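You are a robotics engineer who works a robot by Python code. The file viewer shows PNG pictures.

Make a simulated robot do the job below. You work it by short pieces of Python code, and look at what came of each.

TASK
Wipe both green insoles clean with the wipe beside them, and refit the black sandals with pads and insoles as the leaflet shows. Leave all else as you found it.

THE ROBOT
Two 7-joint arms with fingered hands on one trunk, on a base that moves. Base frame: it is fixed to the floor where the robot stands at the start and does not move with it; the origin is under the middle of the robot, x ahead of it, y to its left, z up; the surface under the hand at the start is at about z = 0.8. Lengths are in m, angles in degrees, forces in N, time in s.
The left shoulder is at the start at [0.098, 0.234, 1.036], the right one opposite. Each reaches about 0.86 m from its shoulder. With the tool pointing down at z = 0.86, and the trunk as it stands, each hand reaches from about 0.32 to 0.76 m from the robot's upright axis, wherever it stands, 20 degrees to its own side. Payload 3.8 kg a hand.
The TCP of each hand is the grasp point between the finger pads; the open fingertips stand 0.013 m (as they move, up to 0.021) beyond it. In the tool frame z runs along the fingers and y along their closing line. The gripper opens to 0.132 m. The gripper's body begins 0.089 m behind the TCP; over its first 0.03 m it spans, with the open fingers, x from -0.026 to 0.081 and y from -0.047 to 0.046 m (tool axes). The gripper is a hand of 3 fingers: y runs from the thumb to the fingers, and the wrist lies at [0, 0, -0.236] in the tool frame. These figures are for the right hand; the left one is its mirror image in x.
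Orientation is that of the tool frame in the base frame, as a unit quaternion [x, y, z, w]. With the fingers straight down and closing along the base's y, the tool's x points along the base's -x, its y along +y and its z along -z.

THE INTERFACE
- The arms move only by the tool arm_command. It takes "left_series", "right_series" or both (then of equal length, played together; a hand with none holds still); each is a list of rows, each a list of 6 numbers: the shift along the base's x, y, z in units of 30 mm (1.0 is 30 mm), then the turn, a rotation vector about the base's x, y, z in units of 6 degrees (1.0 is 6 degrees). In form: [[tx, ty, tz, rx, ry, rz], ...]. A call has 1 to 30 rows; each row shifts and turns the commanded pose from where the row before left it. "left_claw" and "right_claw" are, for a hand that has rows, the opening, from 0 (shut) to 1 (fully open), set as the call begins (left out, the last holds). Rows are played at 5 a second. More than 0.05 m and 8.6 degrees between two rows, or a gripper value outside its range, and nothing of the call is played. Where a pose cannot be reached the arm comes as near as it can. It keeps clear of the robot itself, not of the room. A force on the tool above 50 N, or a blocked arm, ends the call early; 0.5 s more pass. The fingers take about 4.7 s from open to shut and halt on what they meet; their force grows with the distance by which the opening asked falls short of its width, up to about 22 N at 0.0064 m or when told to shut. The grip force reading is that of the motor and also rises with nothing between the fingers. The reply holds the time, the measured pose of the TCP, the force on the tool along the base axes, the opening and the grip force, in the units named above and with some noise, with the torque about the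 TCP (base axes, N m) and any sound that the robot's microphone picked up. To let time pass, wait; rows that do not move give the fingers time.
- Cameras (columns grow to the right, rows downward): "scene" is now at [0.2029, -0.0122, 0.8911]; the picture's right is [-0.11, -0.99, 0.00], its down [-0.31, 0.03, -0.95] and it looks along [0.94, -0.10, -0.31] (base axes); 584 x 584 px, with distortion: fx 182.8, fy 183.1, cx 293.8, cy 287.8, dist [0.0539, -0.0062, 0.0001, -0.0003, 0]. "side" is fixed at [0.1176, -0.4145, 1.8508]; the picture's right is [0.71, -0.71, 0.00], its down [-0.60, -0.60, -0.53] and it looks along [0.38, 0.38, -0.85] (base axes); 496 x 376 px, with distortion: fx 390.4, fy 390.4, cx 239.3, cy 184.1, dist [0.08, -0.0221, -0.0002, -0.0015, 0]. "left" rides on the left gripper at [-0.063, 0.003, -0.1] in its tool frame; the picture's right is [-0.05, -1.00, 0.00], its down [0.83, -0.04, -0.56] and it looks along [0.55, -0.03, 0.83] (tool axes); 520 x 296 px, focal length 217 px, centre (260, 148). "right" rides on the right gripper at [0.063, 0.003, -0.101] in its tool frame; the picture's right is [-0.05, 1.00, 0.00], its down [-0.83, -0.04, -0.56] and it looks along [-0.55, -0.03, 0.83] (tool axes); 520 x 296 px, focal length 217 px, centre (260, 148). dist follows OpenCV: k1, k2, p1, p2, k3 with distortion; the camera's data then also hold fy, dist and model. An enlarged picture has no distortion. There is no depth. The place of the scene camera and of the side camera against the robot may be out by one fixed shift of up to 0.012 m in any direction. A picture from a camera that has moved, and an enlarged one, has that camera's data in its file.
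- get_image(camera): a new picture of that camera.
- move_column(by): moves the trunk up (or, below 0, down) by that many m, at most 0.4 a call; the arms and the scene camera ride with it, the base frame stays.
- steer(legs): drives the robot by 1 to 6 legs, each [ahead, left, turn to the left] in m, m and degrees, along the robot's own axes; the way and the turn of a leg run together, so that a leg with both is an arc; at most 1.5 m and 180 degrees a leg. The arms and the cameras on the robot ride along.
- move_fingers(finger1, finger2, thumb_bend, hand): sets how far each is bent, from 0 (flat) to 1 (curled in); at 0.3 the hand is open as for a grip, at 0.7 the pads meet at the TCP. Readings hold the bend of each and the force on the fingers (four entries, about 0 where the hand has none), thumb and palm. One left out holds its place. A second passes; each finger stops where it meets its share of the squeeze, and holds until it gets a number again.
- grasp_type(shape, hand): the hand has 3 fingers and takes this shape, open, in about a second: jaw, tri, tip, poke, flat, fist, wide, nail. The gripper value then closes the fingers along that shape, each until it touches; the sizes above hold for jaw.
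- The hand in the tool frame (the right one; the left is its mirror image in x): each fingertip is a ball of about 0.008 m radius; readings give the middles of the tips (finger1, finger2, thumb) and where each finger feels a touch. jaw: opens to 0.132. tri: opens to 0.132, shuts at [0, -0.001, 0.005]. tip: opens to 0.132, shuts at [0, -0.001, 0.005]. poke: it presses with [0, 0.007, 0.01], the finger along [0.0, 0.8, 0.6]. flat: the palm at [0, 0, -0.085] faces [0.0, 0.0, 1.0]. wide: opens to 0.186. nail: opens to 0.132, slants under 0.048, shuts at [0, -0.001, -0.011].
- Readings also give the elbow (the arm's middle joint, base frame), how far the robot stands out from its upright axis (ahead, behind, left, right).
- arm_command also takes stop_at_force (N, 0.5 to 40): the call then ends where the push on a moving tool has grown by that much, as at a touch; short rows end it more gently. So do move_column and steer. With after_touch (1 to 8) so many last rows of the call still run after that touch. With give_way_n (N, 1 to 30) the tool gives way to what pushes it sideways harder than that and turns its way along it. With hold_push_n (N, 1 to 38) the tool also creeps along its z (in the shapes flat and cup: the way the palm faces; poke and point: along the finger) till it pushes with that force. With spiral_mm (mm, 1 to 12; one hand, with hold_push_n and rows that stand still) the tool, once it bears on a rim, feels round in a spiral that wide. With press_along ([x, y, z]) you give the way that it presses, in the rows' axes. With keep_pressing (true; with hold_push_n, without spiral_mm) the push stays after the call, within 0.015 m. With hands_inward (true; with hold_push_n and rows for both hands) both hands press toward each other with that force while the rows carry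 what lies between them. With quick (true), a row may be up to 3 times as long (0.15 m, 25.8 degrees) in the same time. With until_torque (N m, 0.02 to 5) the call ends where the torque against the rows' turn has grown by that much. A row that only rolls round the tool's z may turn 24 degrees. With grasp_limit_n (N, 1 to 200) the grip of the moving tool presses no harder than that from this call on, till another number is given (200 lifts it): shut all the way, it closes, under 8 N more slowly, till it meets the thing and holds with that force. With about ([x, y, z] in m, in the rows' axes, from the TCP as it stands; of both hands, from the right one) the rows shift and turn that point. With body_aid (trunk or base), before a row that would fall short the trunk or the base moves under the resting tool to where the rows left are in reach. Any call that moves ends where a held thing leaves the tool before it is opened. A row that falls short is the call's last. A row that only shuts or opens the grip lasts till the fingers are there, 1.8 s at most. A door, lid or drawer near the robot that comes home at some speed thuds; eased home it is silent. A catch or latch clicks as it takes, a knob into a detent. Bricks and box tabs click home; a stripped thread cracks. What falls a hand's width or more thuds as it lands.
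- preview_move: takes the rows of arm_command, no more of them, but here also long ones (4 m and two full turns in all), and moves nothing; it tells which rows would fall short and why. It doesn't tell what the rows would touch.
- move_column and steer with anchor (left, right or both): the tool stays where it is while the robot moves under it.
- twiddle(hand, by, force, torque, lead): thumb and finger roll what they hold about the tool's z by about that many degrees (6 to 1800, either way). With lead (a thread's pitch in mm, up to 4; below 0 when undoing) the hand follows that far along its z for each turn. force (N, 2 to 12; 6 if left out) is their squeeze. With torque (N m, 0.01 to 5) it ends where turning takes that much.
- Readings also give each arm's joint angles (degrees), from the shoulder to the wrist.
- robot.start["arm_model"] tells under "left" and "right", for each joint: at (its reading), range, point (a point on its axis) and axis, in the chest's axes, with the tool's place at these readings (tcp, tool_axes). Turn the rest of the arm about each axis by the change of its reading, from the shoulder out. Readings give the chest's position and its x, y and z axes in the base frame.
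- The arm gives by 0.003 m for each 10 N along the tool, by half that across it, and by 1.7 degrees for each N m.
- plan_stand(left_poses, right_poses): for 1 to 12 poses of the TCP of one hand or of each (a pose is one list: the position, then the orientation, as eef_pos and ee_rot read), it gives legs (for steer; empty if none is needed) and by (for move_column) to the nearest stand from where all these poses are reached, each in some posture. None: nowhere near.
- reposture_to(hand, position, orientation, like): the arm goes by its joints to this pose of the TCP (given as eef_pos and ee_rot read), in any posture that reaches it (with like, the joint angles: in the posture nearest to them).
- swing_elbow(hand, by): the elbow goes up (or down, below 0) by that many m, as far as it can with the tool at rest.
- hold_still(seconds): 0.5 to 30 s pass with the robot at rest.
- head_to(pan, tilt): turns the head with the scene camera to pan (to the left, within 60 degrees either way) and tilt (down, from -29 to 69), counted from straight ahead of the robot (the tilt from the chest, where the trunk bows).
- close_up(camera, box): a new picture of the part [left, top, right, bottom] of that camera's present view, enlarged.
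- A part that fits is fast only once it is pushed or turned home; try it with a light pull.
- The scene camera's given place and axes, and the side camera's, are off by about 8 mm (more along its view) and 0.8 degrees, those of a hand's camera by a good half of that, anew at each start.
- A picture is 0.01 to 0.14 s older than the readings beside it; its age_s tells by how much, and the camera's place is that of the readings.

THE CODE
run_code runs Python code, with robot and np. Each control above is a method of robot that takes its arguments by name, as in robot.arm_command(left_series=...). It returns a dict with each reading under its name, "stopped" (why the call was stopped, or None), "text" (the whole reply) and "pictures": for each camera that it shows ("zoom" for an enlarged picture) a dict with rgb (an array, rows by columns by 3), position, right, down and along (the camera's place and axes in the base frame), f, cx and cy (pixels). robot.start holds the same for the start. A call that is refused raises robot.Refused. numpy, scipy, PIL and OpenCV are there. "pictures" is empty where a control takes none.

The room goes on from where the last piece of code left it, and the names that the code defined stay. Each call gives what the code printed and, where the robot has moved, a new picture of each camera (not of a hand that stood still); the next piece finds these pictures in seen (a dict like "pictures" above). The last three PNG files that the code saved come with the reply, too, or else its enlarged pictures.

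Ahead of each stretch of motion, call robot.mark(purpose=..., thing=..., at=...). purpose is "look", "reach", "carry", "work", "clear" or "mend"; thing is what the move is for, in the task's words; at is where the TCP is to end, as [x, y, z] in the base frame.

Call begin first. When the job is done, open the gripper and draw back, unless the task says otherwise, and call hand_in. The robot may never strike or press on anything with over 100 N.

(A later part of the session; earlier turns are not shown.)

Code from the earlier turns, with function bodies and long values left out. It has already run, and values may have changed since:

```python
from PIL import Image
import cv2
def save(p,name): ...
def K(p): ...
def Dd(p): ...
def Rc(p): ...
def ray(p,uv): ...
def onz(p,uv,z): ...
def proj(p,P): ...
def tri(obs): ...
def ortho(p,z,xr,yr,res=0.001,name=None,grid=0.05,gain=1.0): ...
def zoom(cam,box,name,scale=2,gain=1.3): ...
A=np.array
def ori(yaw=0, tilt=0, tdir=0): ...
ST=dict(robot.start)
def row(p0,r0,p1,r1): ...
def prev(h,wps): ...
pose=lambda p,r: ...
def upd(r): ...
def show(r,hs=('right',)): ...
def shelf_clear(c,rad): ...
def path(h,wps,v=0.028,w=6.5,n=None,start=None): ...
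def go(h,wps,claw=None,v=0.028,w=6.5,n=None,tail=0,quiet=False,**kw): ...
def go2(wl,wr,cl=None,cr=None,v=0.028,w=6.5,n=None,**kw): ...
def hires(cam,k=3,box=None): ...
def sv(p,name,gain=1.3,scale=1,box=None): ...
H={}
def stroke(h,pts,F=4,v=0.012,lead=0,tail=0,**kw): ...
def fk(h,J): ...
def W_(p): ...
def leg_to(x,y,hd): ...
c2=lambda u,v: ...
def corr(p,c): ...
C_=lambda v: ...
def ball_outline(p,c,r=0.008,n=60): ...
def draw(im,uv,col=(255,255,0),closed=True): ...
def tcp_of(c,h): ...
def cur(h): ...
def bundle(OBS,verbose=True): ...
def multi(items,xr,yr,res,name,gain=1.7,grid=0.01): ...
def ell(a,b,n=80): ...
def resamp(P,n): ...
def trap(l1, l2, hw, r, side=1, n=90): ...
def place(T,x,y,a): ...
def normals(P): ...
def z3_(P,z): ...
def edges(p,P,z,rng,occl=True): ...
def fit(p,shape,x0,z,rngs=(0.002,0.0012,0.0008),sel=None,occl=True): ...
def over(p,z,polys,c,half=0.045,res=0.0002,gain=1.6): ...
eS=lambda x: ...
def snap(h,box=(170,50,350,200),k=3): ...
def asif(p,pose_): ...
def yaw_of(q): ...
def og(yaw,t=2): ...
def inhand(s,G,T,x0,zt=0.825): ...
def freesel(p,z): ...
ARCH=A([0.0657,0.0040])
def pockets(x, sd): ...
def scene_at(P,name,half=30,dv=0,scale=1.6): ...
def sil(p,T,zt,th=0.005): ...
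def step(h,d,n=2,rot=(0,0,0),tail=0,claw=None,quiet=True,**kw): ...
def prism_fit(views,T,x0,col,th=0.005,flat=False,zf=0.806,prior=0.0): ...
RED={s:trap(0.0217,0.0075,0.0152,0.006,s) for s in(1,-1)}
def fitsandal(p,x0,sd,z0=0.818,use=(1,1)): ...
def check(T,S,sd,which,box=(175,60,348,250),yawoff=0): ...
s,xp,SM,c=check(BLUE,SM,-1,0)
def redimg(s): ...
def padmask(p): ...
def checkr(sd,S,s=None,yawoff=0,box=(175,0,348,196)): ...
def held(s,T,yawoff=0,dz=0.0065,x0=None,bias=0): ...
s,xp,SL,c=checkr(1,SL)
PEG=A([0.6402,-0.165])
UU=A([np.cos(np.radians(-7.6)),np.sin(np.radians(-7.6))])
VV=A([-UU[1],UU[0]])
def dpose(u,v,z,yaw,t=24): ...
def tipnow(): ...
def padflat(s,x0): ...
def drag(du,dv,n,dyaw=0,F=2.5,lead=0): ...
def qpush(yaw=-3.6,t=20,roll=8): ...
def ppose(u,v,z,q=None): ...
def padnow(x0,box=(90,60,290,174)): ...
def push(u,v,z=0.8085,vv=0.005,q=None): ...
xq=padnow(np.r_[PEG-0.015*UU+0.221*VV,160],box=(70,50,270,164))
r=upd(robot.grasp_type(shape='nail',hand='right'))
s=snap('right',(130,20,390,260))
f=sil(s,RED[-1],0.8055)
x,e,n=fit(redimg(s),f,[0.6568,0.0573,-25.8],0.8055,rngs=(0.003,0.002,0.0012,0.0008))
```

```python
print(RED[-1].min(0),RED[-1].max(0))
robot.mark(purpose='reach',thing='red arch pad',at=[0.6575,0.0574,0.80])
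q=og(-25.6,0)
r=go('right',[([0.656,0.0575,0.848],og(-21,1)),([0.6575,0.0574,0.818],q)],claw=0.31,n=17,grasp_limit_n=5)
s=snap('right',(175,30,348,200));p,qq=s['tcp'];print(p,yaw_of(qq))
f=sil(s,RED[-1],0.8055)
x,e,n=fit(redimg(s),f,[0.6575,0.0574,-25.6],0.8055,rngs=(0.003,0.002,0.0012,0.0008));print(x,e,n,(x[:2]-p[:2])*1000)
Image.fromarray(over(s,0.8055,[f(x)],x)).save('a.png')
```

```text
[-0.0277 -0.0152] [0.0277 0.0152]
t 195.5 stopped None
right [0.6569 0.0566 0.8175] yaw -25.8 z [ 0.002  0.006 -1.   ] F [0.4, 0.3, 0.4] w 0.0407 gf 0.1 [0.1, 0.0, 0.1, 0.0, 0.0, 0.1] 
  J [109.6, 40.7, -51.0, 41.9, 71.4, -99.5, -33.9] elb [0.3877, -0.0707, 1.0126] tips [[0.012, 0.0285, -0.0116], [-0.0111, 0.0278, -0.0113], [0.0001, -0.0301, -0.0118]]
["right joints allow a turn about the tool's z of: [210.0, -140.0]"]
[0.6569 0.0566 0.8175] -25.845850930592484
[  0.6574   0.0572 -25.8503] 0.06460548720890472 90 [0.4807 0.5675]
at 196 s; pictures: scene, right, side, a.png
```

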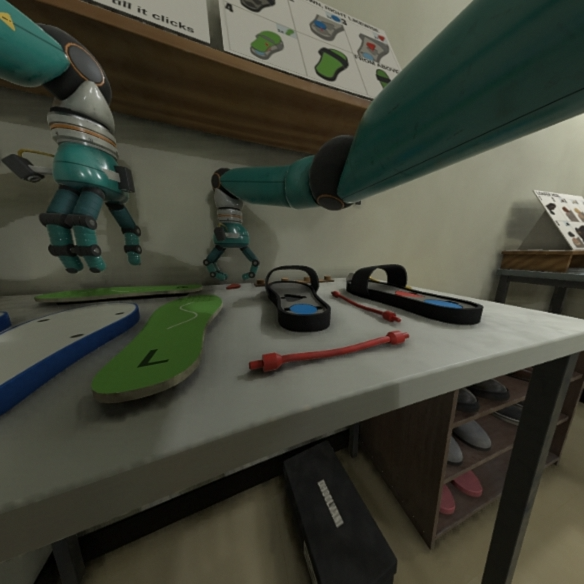

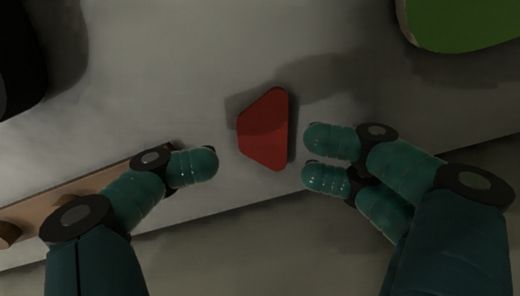

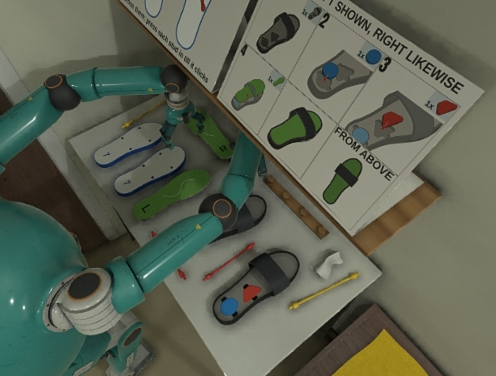

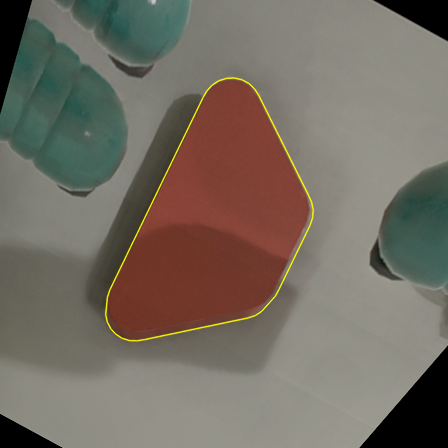

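```python
r=step('right',[0.0007,0.0010,-0.016],n=4)
r=step('right',[0,0,-0.002],n=2,tail=2,hold_push_n=3)
print(r['text'][:400])
```

```text
t 196.6 None [0.6563 0.0559 0.8022] F [-0.3, 0.3, -0.4] w 0.0407 [0.0, 0.0, 0.1, 0.1, 0.0, 0.0]
t 197.8 None [0.6572 0.0577 0.7972] F [0.0, 0.5, 1.6] w 0.0408 [0.9, 1.0, 0.0, 0.0, 0.5, 0.0]
time: 197.8
left_eef_pos: [0.54, 0.2551, 0.8845]
left_ee_rot: [-0.618, 0.787, 0.001, 0.0]
left_force: [0.2, -0.6, 0.3]
left_mean force: [-0.12, 0.14, 0.0]
left_moment: [0.0, 0.02, 0.01]
left_gripper_width: 0.0875
left_finger_force: 0.0
left_shape: jaw
left_bend: [0.43, 0.43, 0.44]
left_finger forces: [0.0, 0.0, 0.1, 0.1, 0.0, 0.0]
left_fingertips: [[-0.0112, 0.0531, 0.0058], [0.0119, 0.0529, 0.004
at 198 s; pictures: scene, right, side
```

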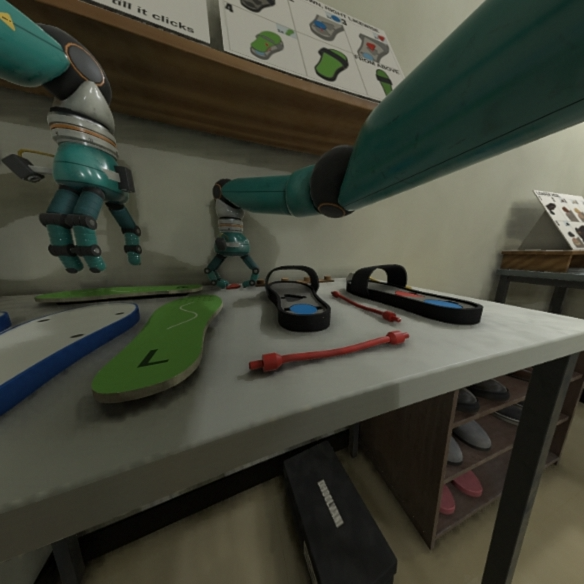

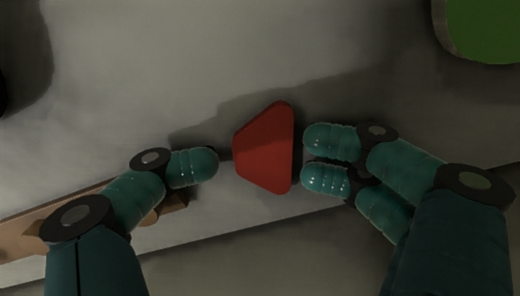

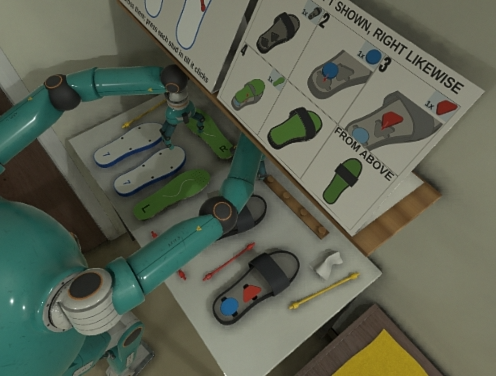

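```python
r=step('right',[0,0,0],n=3,claw=0,grasp_limit_n=5,hold_push_n=3)
robot.mark(purpose='carry',thing='red arch pad',at=[0.4256,-0.0093,0.82])
r=step('right',[0,0,0.014],n=2)
s=snap('right',(175,30,348,200))
x,im=held(redimg(s),RED[-1],0,dz=0.006);Image.fromarray(im).save('a.png');print(ST['right_fingertips'])
```

```text
t 199.4 None [0.6572 0.0564 0.7958] F [-0.6, -1.6, 2.9] w 0.026 [2.3, 2.4, 0.1, 0.0, 4.6, 0.0]
t 200.2 None [0.6571 0.0581 0.8084] F [0.1, 0.3, -0.5] w 0.0237 [2.1, 2.0, 0.0, 0.0, 3.8, 0.0]
held raw [  0.6563   0.056  -25.74     0.0007] 0.039 66 -> rel tcp mm [-0.3 -2.3  5.3]
[[0.012, 0.0173, -0.0117], [-0.0115, 0.018, -0.0108], [-0.0004, -0.0241, -0.012]]
at 200 s; pictures: scene, right, side, a.png
```

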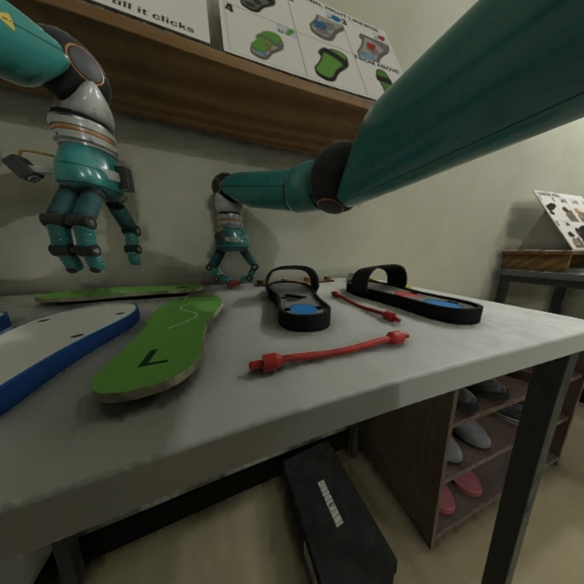

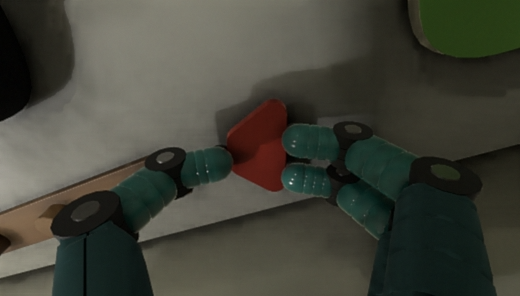

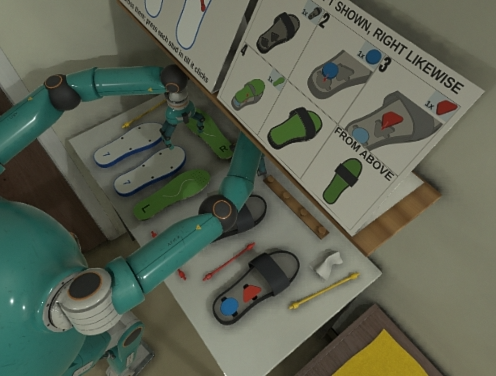

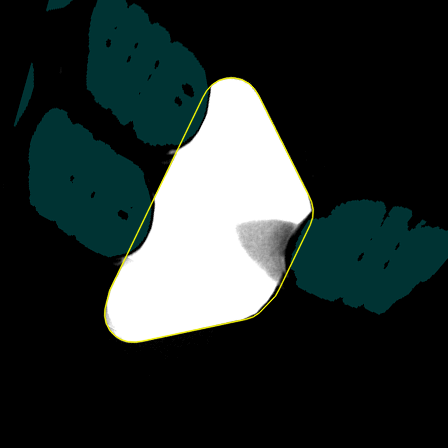

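```python
q=og(-17.8,0)
wps=[([0.650,0.057,0.84],og(-25,3)),([0.57,0.045,0.882],og(-22,4)),([0.47,0.014,0.886],og(-19,2)),([0.429,-0.005,0.872],q),([0.4256,-0.0070,0.845],q),([0.4256,-0.0070,0.824],q)]
rows,cl,pp,rr=path('right',wps,v=0.02);print(len(rows),cl)
print(robot.preview_move(right_series=rows)['text'][:300])
r=go('right',wps,v=0.02)
s,x,S,c=checkr(-1,SM)
```

```text
19 0.024642137886595923
every row is in reach
right fingertips at the last pose, as now bent (base frame): [[0.419, 0.012, 0.836], [0.442, 0.005, 0.836], [0.418, -0.031, 0.837]]
t 204.4 stopped None
right [ 0.4249 -0.0072  0.8246] yaw -17.8 z [ 0.001  0.002 -1.   ] F [0.1, 0.1, -0.2] w 0.0233 gf 5.1 [2.0, 1.9, 0.0, 0.1, 3.9, 0.0] 
  J [93.1, 80.5, -51.9, 119.3, 93.9, -94.7, -2.6] elb [0.2932, -0.2722, 1.0342] tips [[0.012, 0.0173, -0.0117], [-0.0115, 0.018, -0.0108], [-0.0004, -0.0241, -0.012]]
['right_touch: [[0.0104, 0.0138, -0.004], [-0.0114, 0.0134, -0.0038], [-0.0005, -0.0165, -0.0038]]', "right joints allow a turn about the tool's z of: [170.0, -170.0]"]
tcp [ 0.4249 -0.0072  0.8246] -17.8
held raw [  0.4244  -0.0094 -17.759    0.0069] 0.047 67 -> rel tcp mm [-0.4 -2.2  5.9]
sandal [  0.3629   0.0066 -17.5215  -0.0002] 0.028 31 4
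pocket - pad (mm) [ 2.3 -0. ] yaw 0.2 gap 7.8
at 204 s; pictures: scene, right, side, a.png
```

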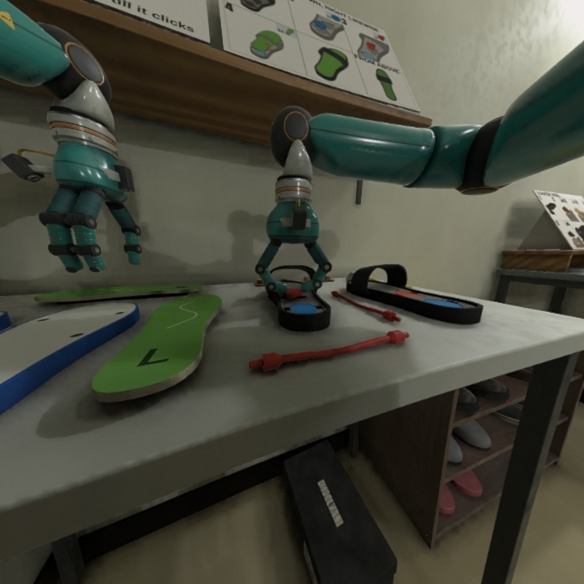

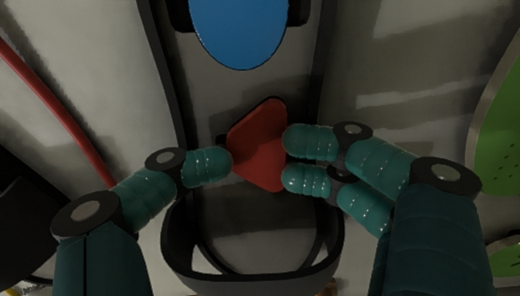

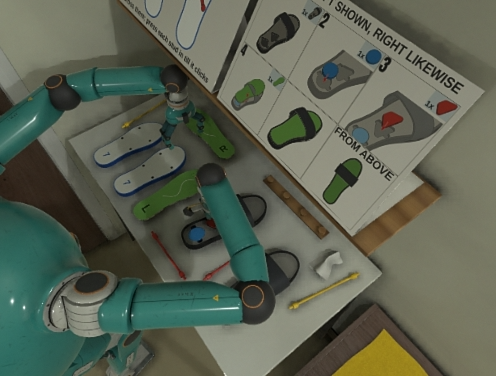

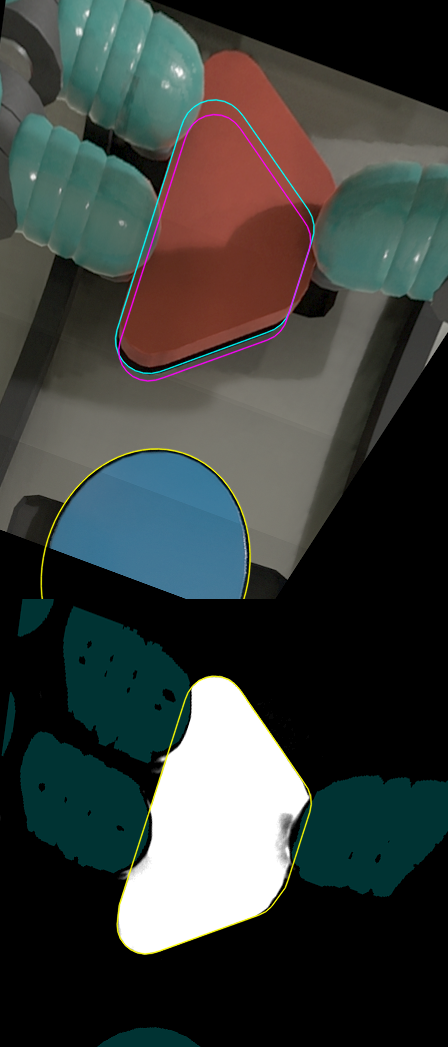

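```python
r=step('right',[0.0021,0.0,-0.0047],n=2)
s,x,S,c=checkr(-1,S)
```

```text
t 205.1 None [ 0.4285 -0.0076  0.8203] F [0.8, -0.6, -0.5] w 0.0229 [1.8, 1.8, 0.0, 0.1, 3.8, 0.1]
tcp [ 0.4285 -0.0076  0.8203] -17.9
held raw [  0.4282  -0.0091 -17.1439   0.0077] 0.133 64 -> rel tcp mm [-0.3 -1.5  6. ]
sandal [  0.364    0.0065 -17.7995  -0.0011] 0.046 31 21
pocket - pad (mm) [-0.4 -0.7] yaw -0.7 gap 4.4
at 205 s; pictures: scene, right, side, a.png
```

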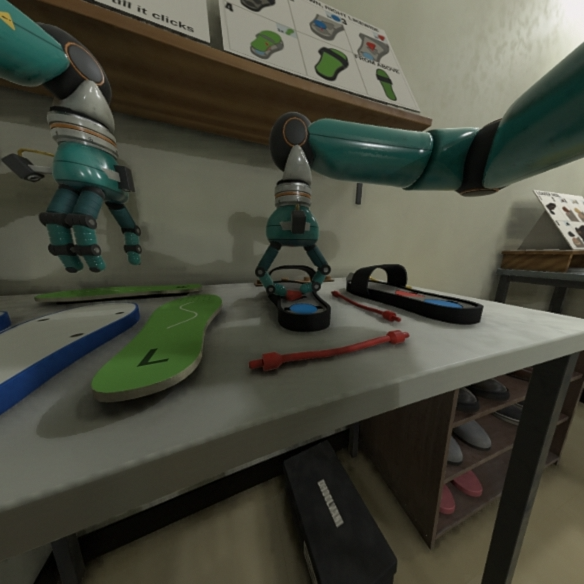

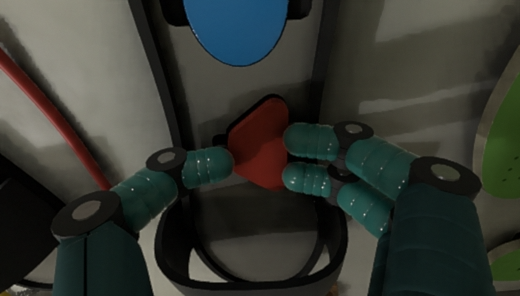

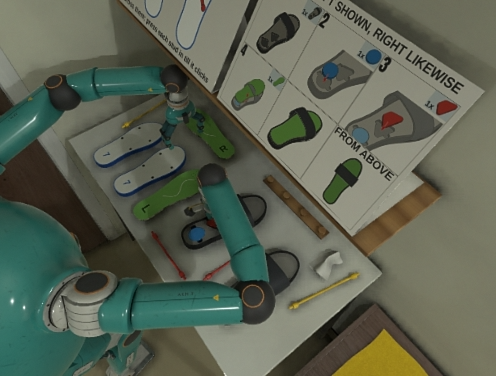

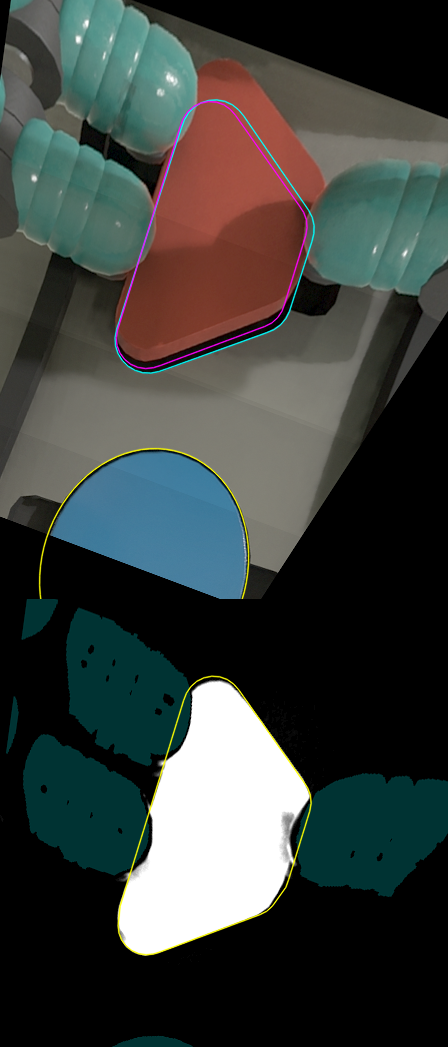

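```python
r=step('right',[-0.0003,-0.0005,-0.0007],n=1,tail=2,claw=0.225)
s=snap('right',(175,0,348,196))
o1=over(s,0.817,list(pockets(S,-1)),c+[-0.01,0],(0.06,0.045));Image.fromarray(o1).save('a.png')
```

```text
t 206.7 None [ 0.4286 -0.0083  0.8199] F [0.4, -0.8, 1.7] w 0.0295 [1.0, 0.1, 0.0, 0.0, 0.1, 0.0]
at 207 s; pictures: scene, right, side, a.png
```

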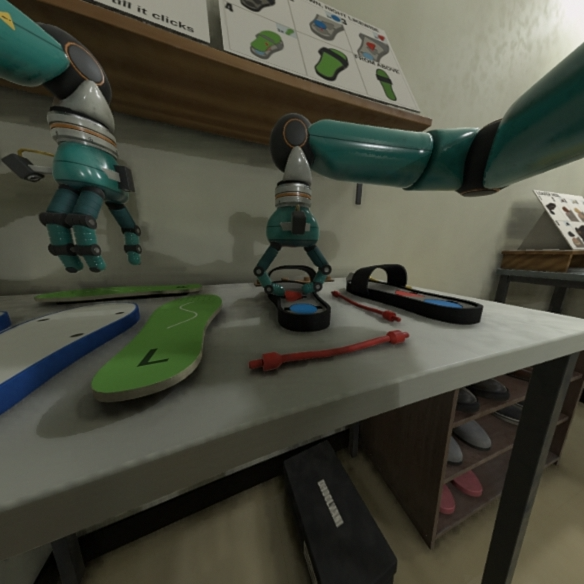

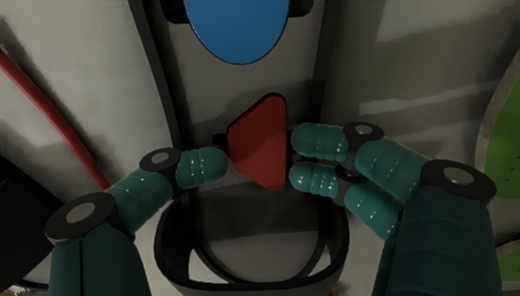

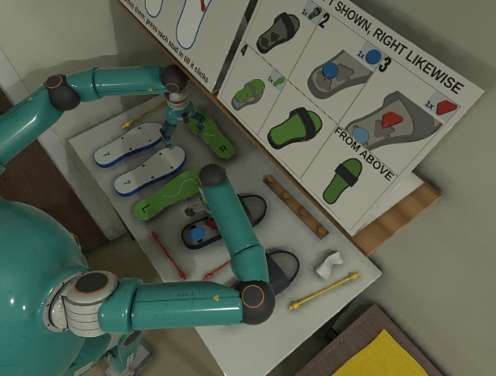

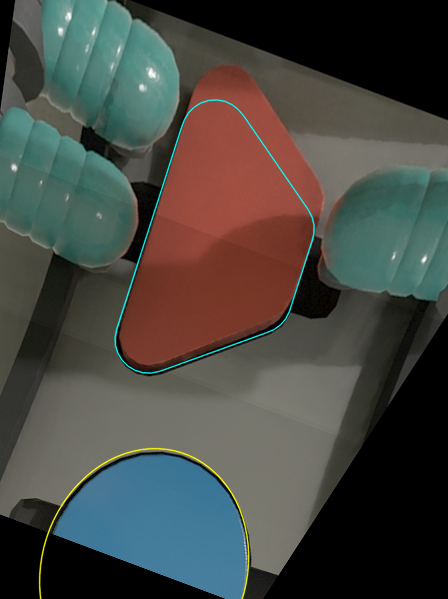

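```python
s6=snap('right',(205,75,315,205),6);sv(s6,'b.png',1.8)
print(ST['right_touch'],ST['right_fingertips'])
```

```text
[[0.0126, 0.0248, -0.0023], None, None] [[0.0121, 0.0236, -0.0105], [-0.0121, 0.0228, -0.0111], [0.0, -0.0249, -0.012]]
at 207 s; pictures: b.png
```

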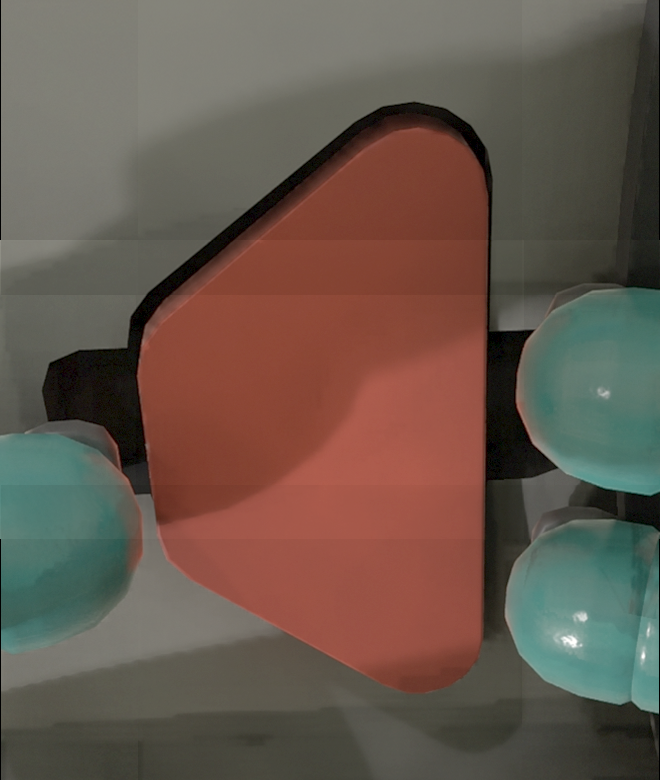

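```python
x6,P6=prism_fit([s6],RED[-1],[0.428,-0.0095,0.820,-17.8,0,0],'r')
S2_=fitsandal(s,S,-1);c2=place(A([ARCH*[1,1]]),*S2_[:3])[0];print(c2,S2_,s6['tcp'][0])
n=len(RED[-1]);top=P6[:n];print('top z range',top[:,2].min(),top[:,2].max(),top[top[:,2].argmax()],top[top[:,2].argmin()])
scene_at(A([0.428,-0.009,0.82]),'a.png',30)
```

```text
prism [  0.4261  -0.0094   0.8245 -18.0273  -3.2331  -5.1386] 3.52
sandal [  0.3634   0.0065 -17.6844  -0.0007] 0.067 31 6
[ 0.4272 -0.0097] [  0.3634   0.0065 -17.6844  -0.0007] [ 0.4286 -0.0083  0.8199]
top z range 0.8213682836940108 0.8270813083373082 [ 0.4548 -0.0101  0.8271] [0.4034 0.0091 0.8214]
at 207 s; pictures: a.png
```

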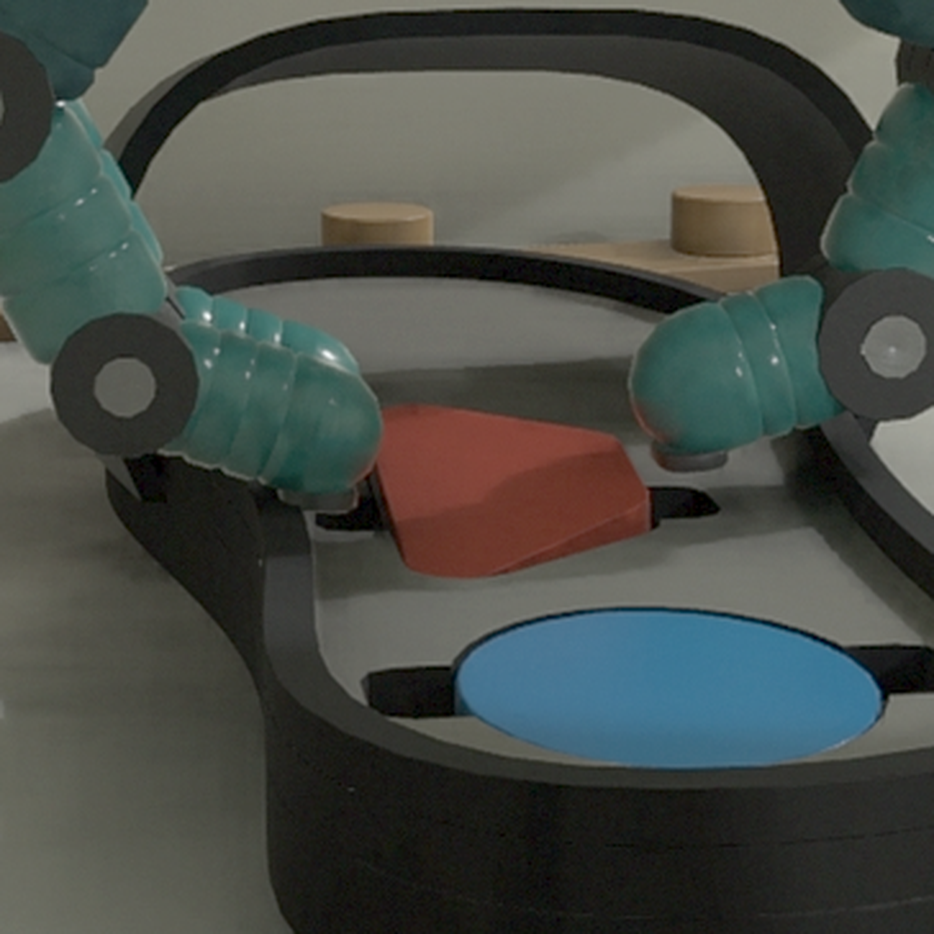

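```python
sf=snap('right',(130,0,390,296))
u=A([np.cos(np.radians(S2_[2])),np.sin(np.radians(S2_[2]))]);v_=A([-u[1],u[0]])
def ortho_l(p,z,c,yaw,xr,yr,res=0.0002,gain=1.8,grid=0.01):
    u=A([np.cos(np.radians(yaw)),np.sin(np.radians(yaw))]);v=A([-u[1],u[0]])
    xs=np.arange(xr[1],xr[0],-res);ys=np.arange(yr[1],yr[0],-res);X,Y=np.meshgrid(xs,ys,indexing='ij')
    P=A(c)[:2]+X.ravel()[:,None]*u+Y.ravel()[:,None]*v
    uv=proj(p,np.c_[P,np.full(X.size,z)]).astype(np.float32)
    im=cv2.remap(p['rgb'],uv[:,0].reshape(X.shape),uv[:,1].reshape(X.shape),cv2.INTER_CUBIC)
    im=(255*(im/255.)**(1/gain)).astype(np.uint8)
    if grid:
        ov=im.copy()
        for x in np.arange(np.ceil(xr[0]/grid)*grid,xr[1],grid):
            r=int(round((xr[1]-x)/res));cv2.line(ov,(0,r),(im.shape[1],r),(0,255,255),1)
        for y in np.arange(np.ceil(yr[0]/grid)*grid,yr[1],grid):
            k=int(round((yr[1]-y)/res));cv2.line(ov,(k,0),(k,im.shape[0]),(0,255,255),1)
        im=cv2.addWeighted(im,0.82,ov,0.18,0)
        for x in np.arange(np.ceil(xr[0]/grid)*grid,xr[1],grid):
            cv2.putText(im,'%d'%round(x*1000),(2,int(round((xr[1]-x)/res))-2),0,0.4,(255,255,0),1)
        for y in np.arange(np.ceil(yr[0]/grid)*grid,yr[1],grid):
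            cv2.putText(im,'%d'%round(y*1000),(int(round((yr[1]-y)/res))+2,12),0,0.4,(255,255,0),1)
    return im
Image.fromarray(ortho_l(sf,0.822,c2,S2_[2],(-0.05,0.08),(-0.07,0.07))).save('a.png')
print((RED[-1][::4]*1000).round(1).tolist())
```

```text
[[-21.7, 15.2], [-26.9, 12.1], [-26.8, 6.1], [-23.0, 1.0], [-19.1, -4.0], [-15.2, -9.0], [-11.2, -13.9], [-5.2, -15.2], [1.1, -15.2], [7.4, -15.2], [12.7, -12.2], [16.6, -7.2], [20.5, -2.2], [24.4, 2.8], [27.6, 8.2], [25.5, 13.8], [19.5, 15.2], [13.1, 15.2], [6.8, 15.2], [0.5, 15.2], [-5.9, 15.2], [-12.2, 15.2], [-18.5, 15.2]]
at 207 s; pictures: a.png
```

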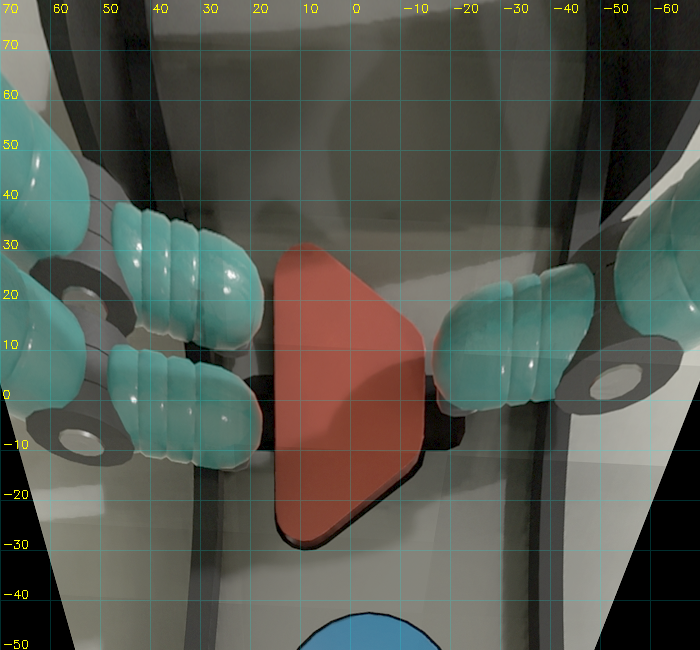

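```python
L=lambda x,y,z: np.r_[c2+x*u+y*v_,z]
yw=S2_[2]+10;q=ori(yw,4.5,yw+90);z=0.8202
robot.mark(purpose='work',thing='red arch pad',at=[float(a) for a in L(0.0112,0.0085,z)])
wps=[(L(0.008,0.0,z+0.0005),ori(yw-5,3,yw+85)),(L(0.016,0.0015,z),q),(L(0.0158,0.006,z),q),(L(0.0112,0.0085,z),q)]
r=go('right',wps,v=0.005,w=5,n=9)
s6=snap('right',(205,55,315,185),6);sv(s6,'b.png',1.8)
scene_at(A([0.428,-0.009,0.82]),'a.png',30)
```

```text
t 208.8 stopped None
right [ 0.4391 -0.0049  0.8187] yaw -7.7 z [ 0.01   0.077 -0.997] F [1.0, -0.9, 0.1] w 0.0298 gf 0.1 [0.0, 0.0, 0.0, 0.1, 0.9, 0.0] 
  J [90.3, 81.4, -50.3, 116.8, 94.2, -90.2, -16.8] elb [0.2848, -0.2788, 1.0302] tips [[0.0121, 0.0236, -0.0105], [-0.0121, 0.0228, -0.0111], [0.0, -0.0249, -0.012]]
['right_touch: [-, -, [0.0041, -0.0188, -0.0031]]', "right joints allow a turn about the tool's z of: [190.0, -150.0]"]
at 209 s; pictures: scene, right, side, b.png, a.png
```

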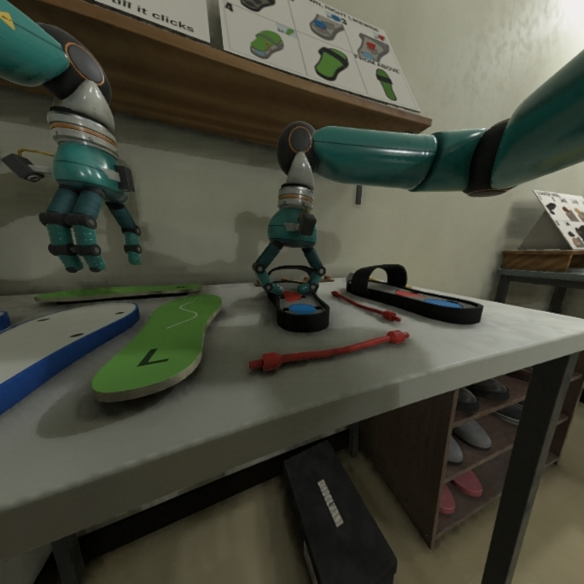

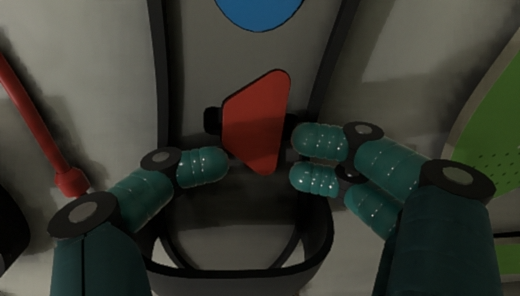

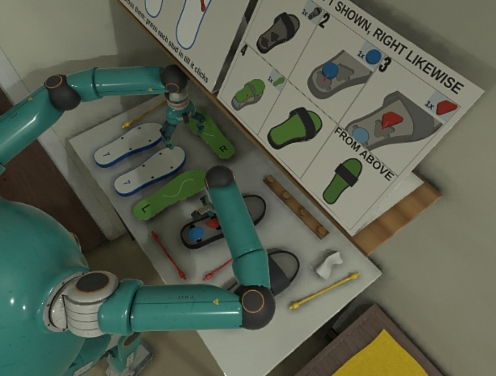

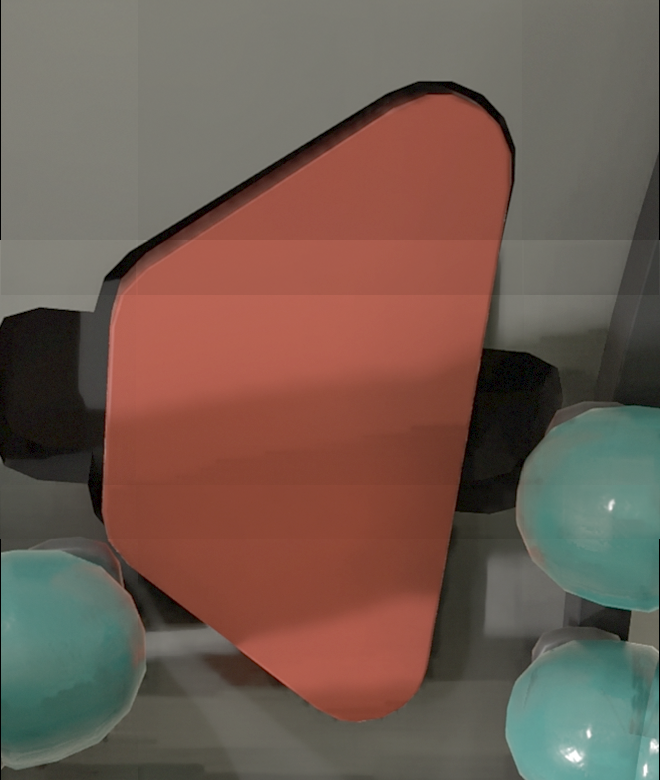

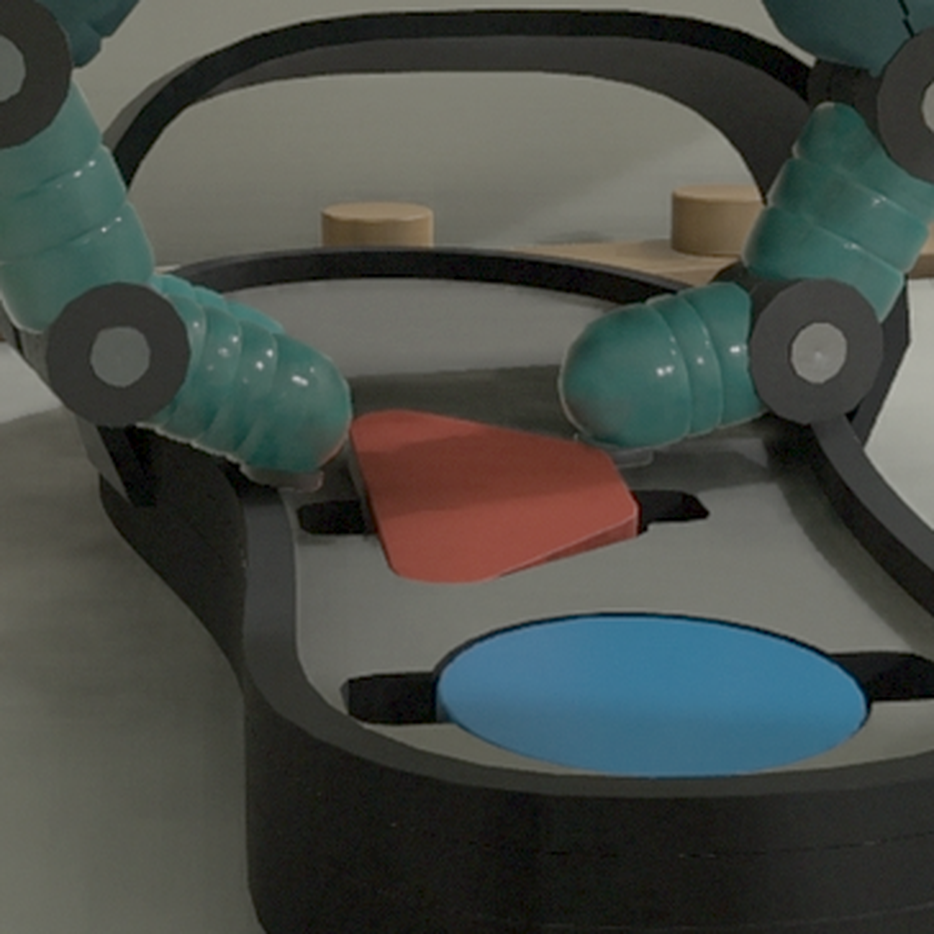

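```python
q=ori(yw-5,0,0)
r=go('right',[(L(0.013,0.0055,0.8225),ori(yw,3,yw+90)),(L(0.007,0.002,0.828),q)],claw=0.1,n=4)
s6=snap('right',(205,55,315,185),6);sv(s6,'b.png',1.8)
scene_at(A([0.428,-0.009,0.82]),'a.png',30)
```

```text
t 210.2 stopped None
right [ 0.4344 -0.0105  0.829 ] yaw -12.5 z [-0.002  0.    -1.   ] F [-0.5, 0.0, 0.6] w 0.0147 gf 0.0 [0.0, 0.0, 0.1, 0.0, 0.0, 0.0] 
  J [93.2, 79.9, -51.3, 116.9, 93.9, -95.8, -9.9] elb [0.2936, -0.2722, 1.0344] tips [[0.0126, 0.0142, -0.01], [-0.0114, 0.0138, -0.0103], [-0.0001, -0.0168, -0.0123]]
["right joints allow a turn about the tool's z of: [180.0, -160.0]"]
at 210 s; pictures: scene, right, side, b.png, a.png
```

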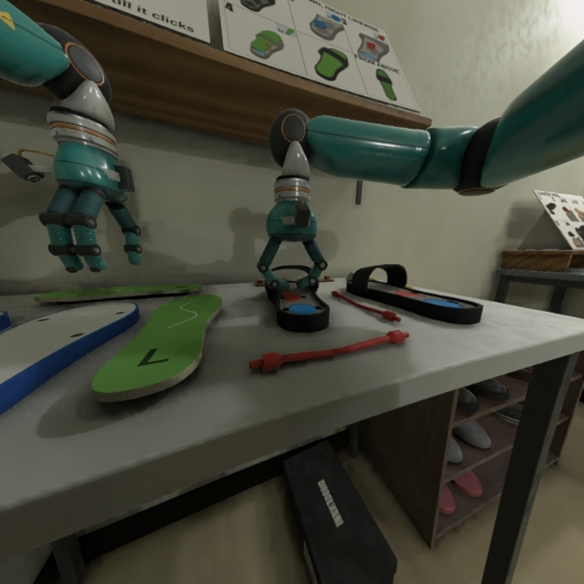

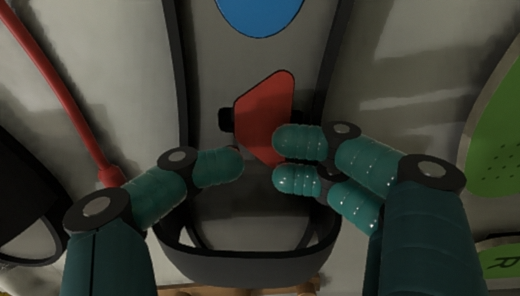

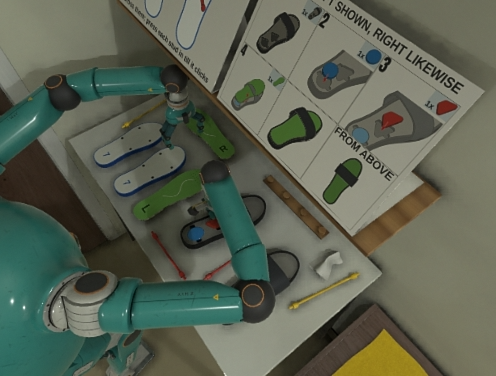

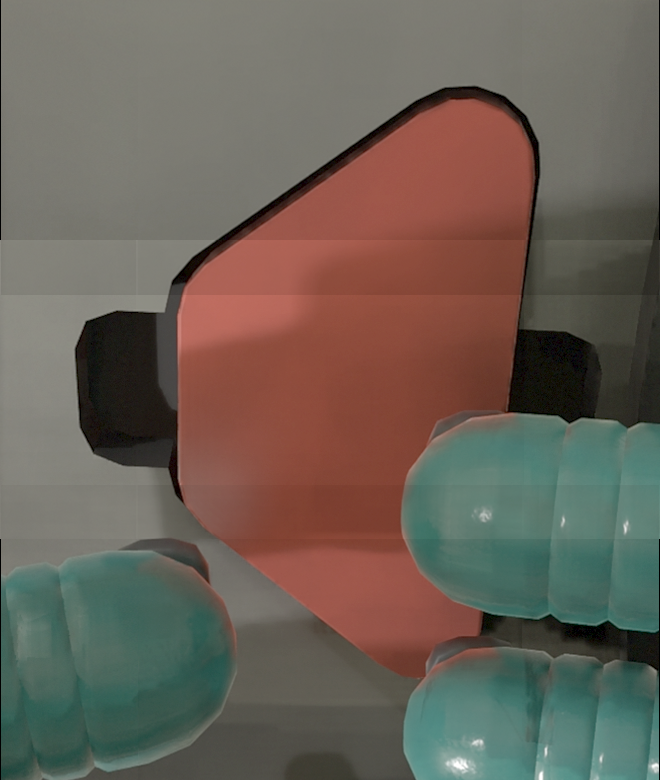

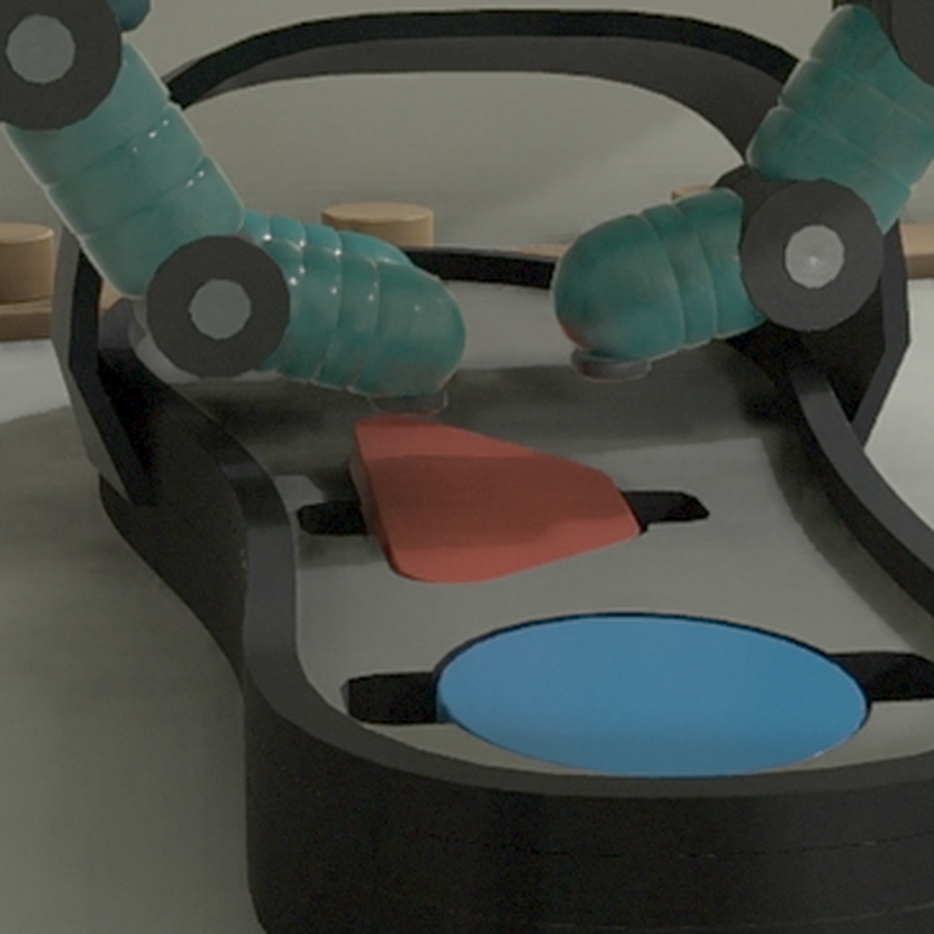

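```python
r=step('right',np.r_[0.0*u,-0.0065],n=2)
r=step('right',np.r_[-0.0025*u-0.0035*v_,-0.001],n=5,tail=1,hold_push_n=3)
scene_at(A([0.428,-0.009,0.82]),'a.png',30)
```

```text
t 210.9 None [ 0.4354 -0.0112  0.8239] F [0.6, -0.1, 1.5] w 0.0136 [0.0, 0.1, 0.0, 0.1, 0.0, 0.1]
t 212.5 None [ 0.4308 -0.0129  0.8167] F [0.3, -0.2, 0.1] w 0.0133 [0.1, 0.0, 0.0, 0.2, 0.0, 0.1]
at 213 s; pictures: scene, right, side, a.png
```

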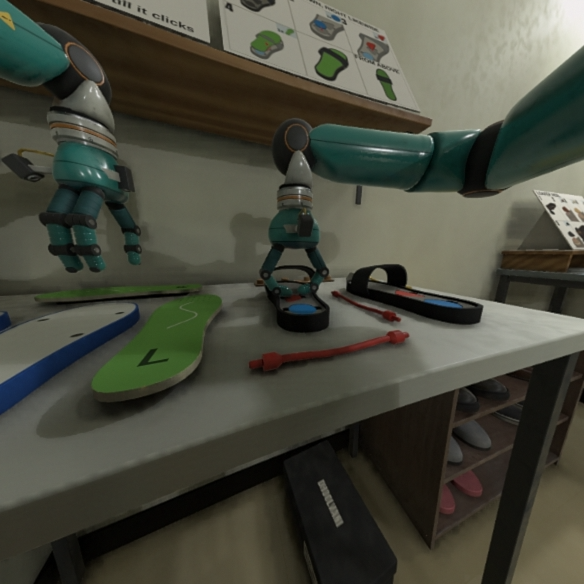

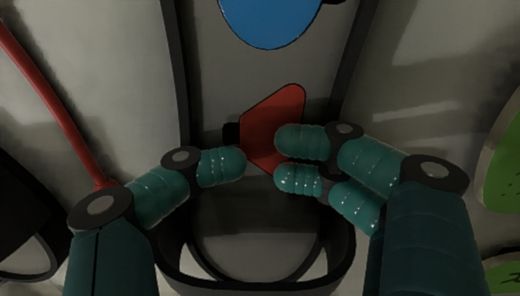

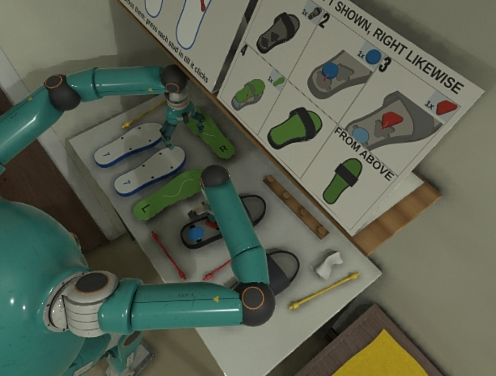

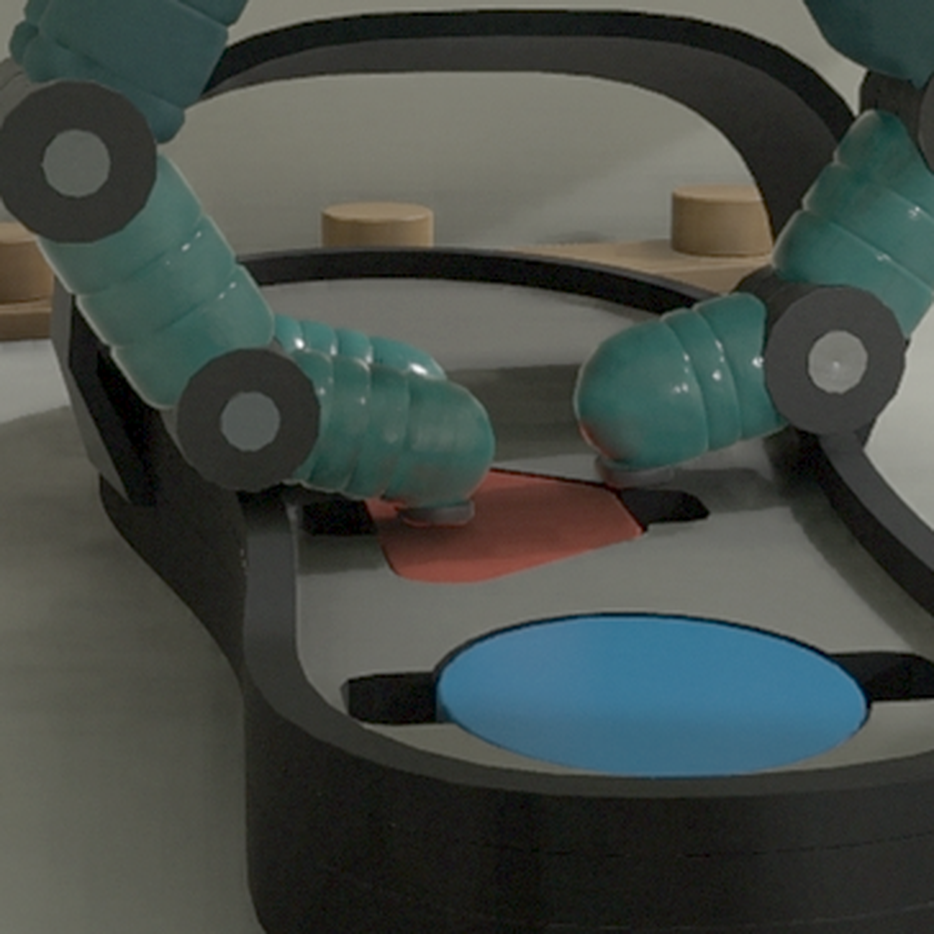

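```python
print(H.keys())
s1=C_('s1')
ims=[]
ims.append(ortho_l(s1,0.8175,[0.27,0.178],-8,(-0.02,0.29),(-0.07,0.07),0.0004,1.5,0.02))
ims.append(ortho_l(s1,0.821,place(A([[-0.039,0]]),*SL[:3])[0],SL[2],(-0.02,0.29),(-0.07,0.07),0.0004,2.2,0.02))
ims.append(ortho_l(s1,0.8175,[0.625,0.137],82.5,(-0.02,0.29),(-0.07,0.07),0.0004,1.8,0.02))
ims.append(ortho_l(s1,0.821,place(A([[-0.039,0]]),*SM[:3])[0],SM[2],(-0.02,0.29),(-0.07,0.07),0.0004,2.2,0.02))
Image.fromarray(np.hstack(ims)).save('a.png')
print(SL,SM,ST['stands out'],ST['robot x, y, heading'],ST['chest position'],ST['trunk travel left (down, up)'])
```

```text
dict_keys(['r0', 'l0', 's0', 'c0', 'r1', 'l1', 's1', 'r2', 'r3', 'c1', 'c2', 'c3', 'r4', 'r5', 'l2', 'r6', 'l3', 'r7', 'l4', 's2', 'r8', 'l5', 'r9', 's3', 'm0', 'ms', 'm1', 'n0', 'p1', 'q1', 'd0', 'd1', 'd2', 'd3'])
[ 0.2884 -0.2061 -7.0199 -0.0005] [  0.3634   0.0062 -17.7774   0.0011] [0.685, 0.283, 0.307, 0.562] [-0.0616, 0.1738, 7.8] [-0.0134, 0.1807, 1.0287] [-0.329, 0.152]
at 213 s; pictures: a.png
```

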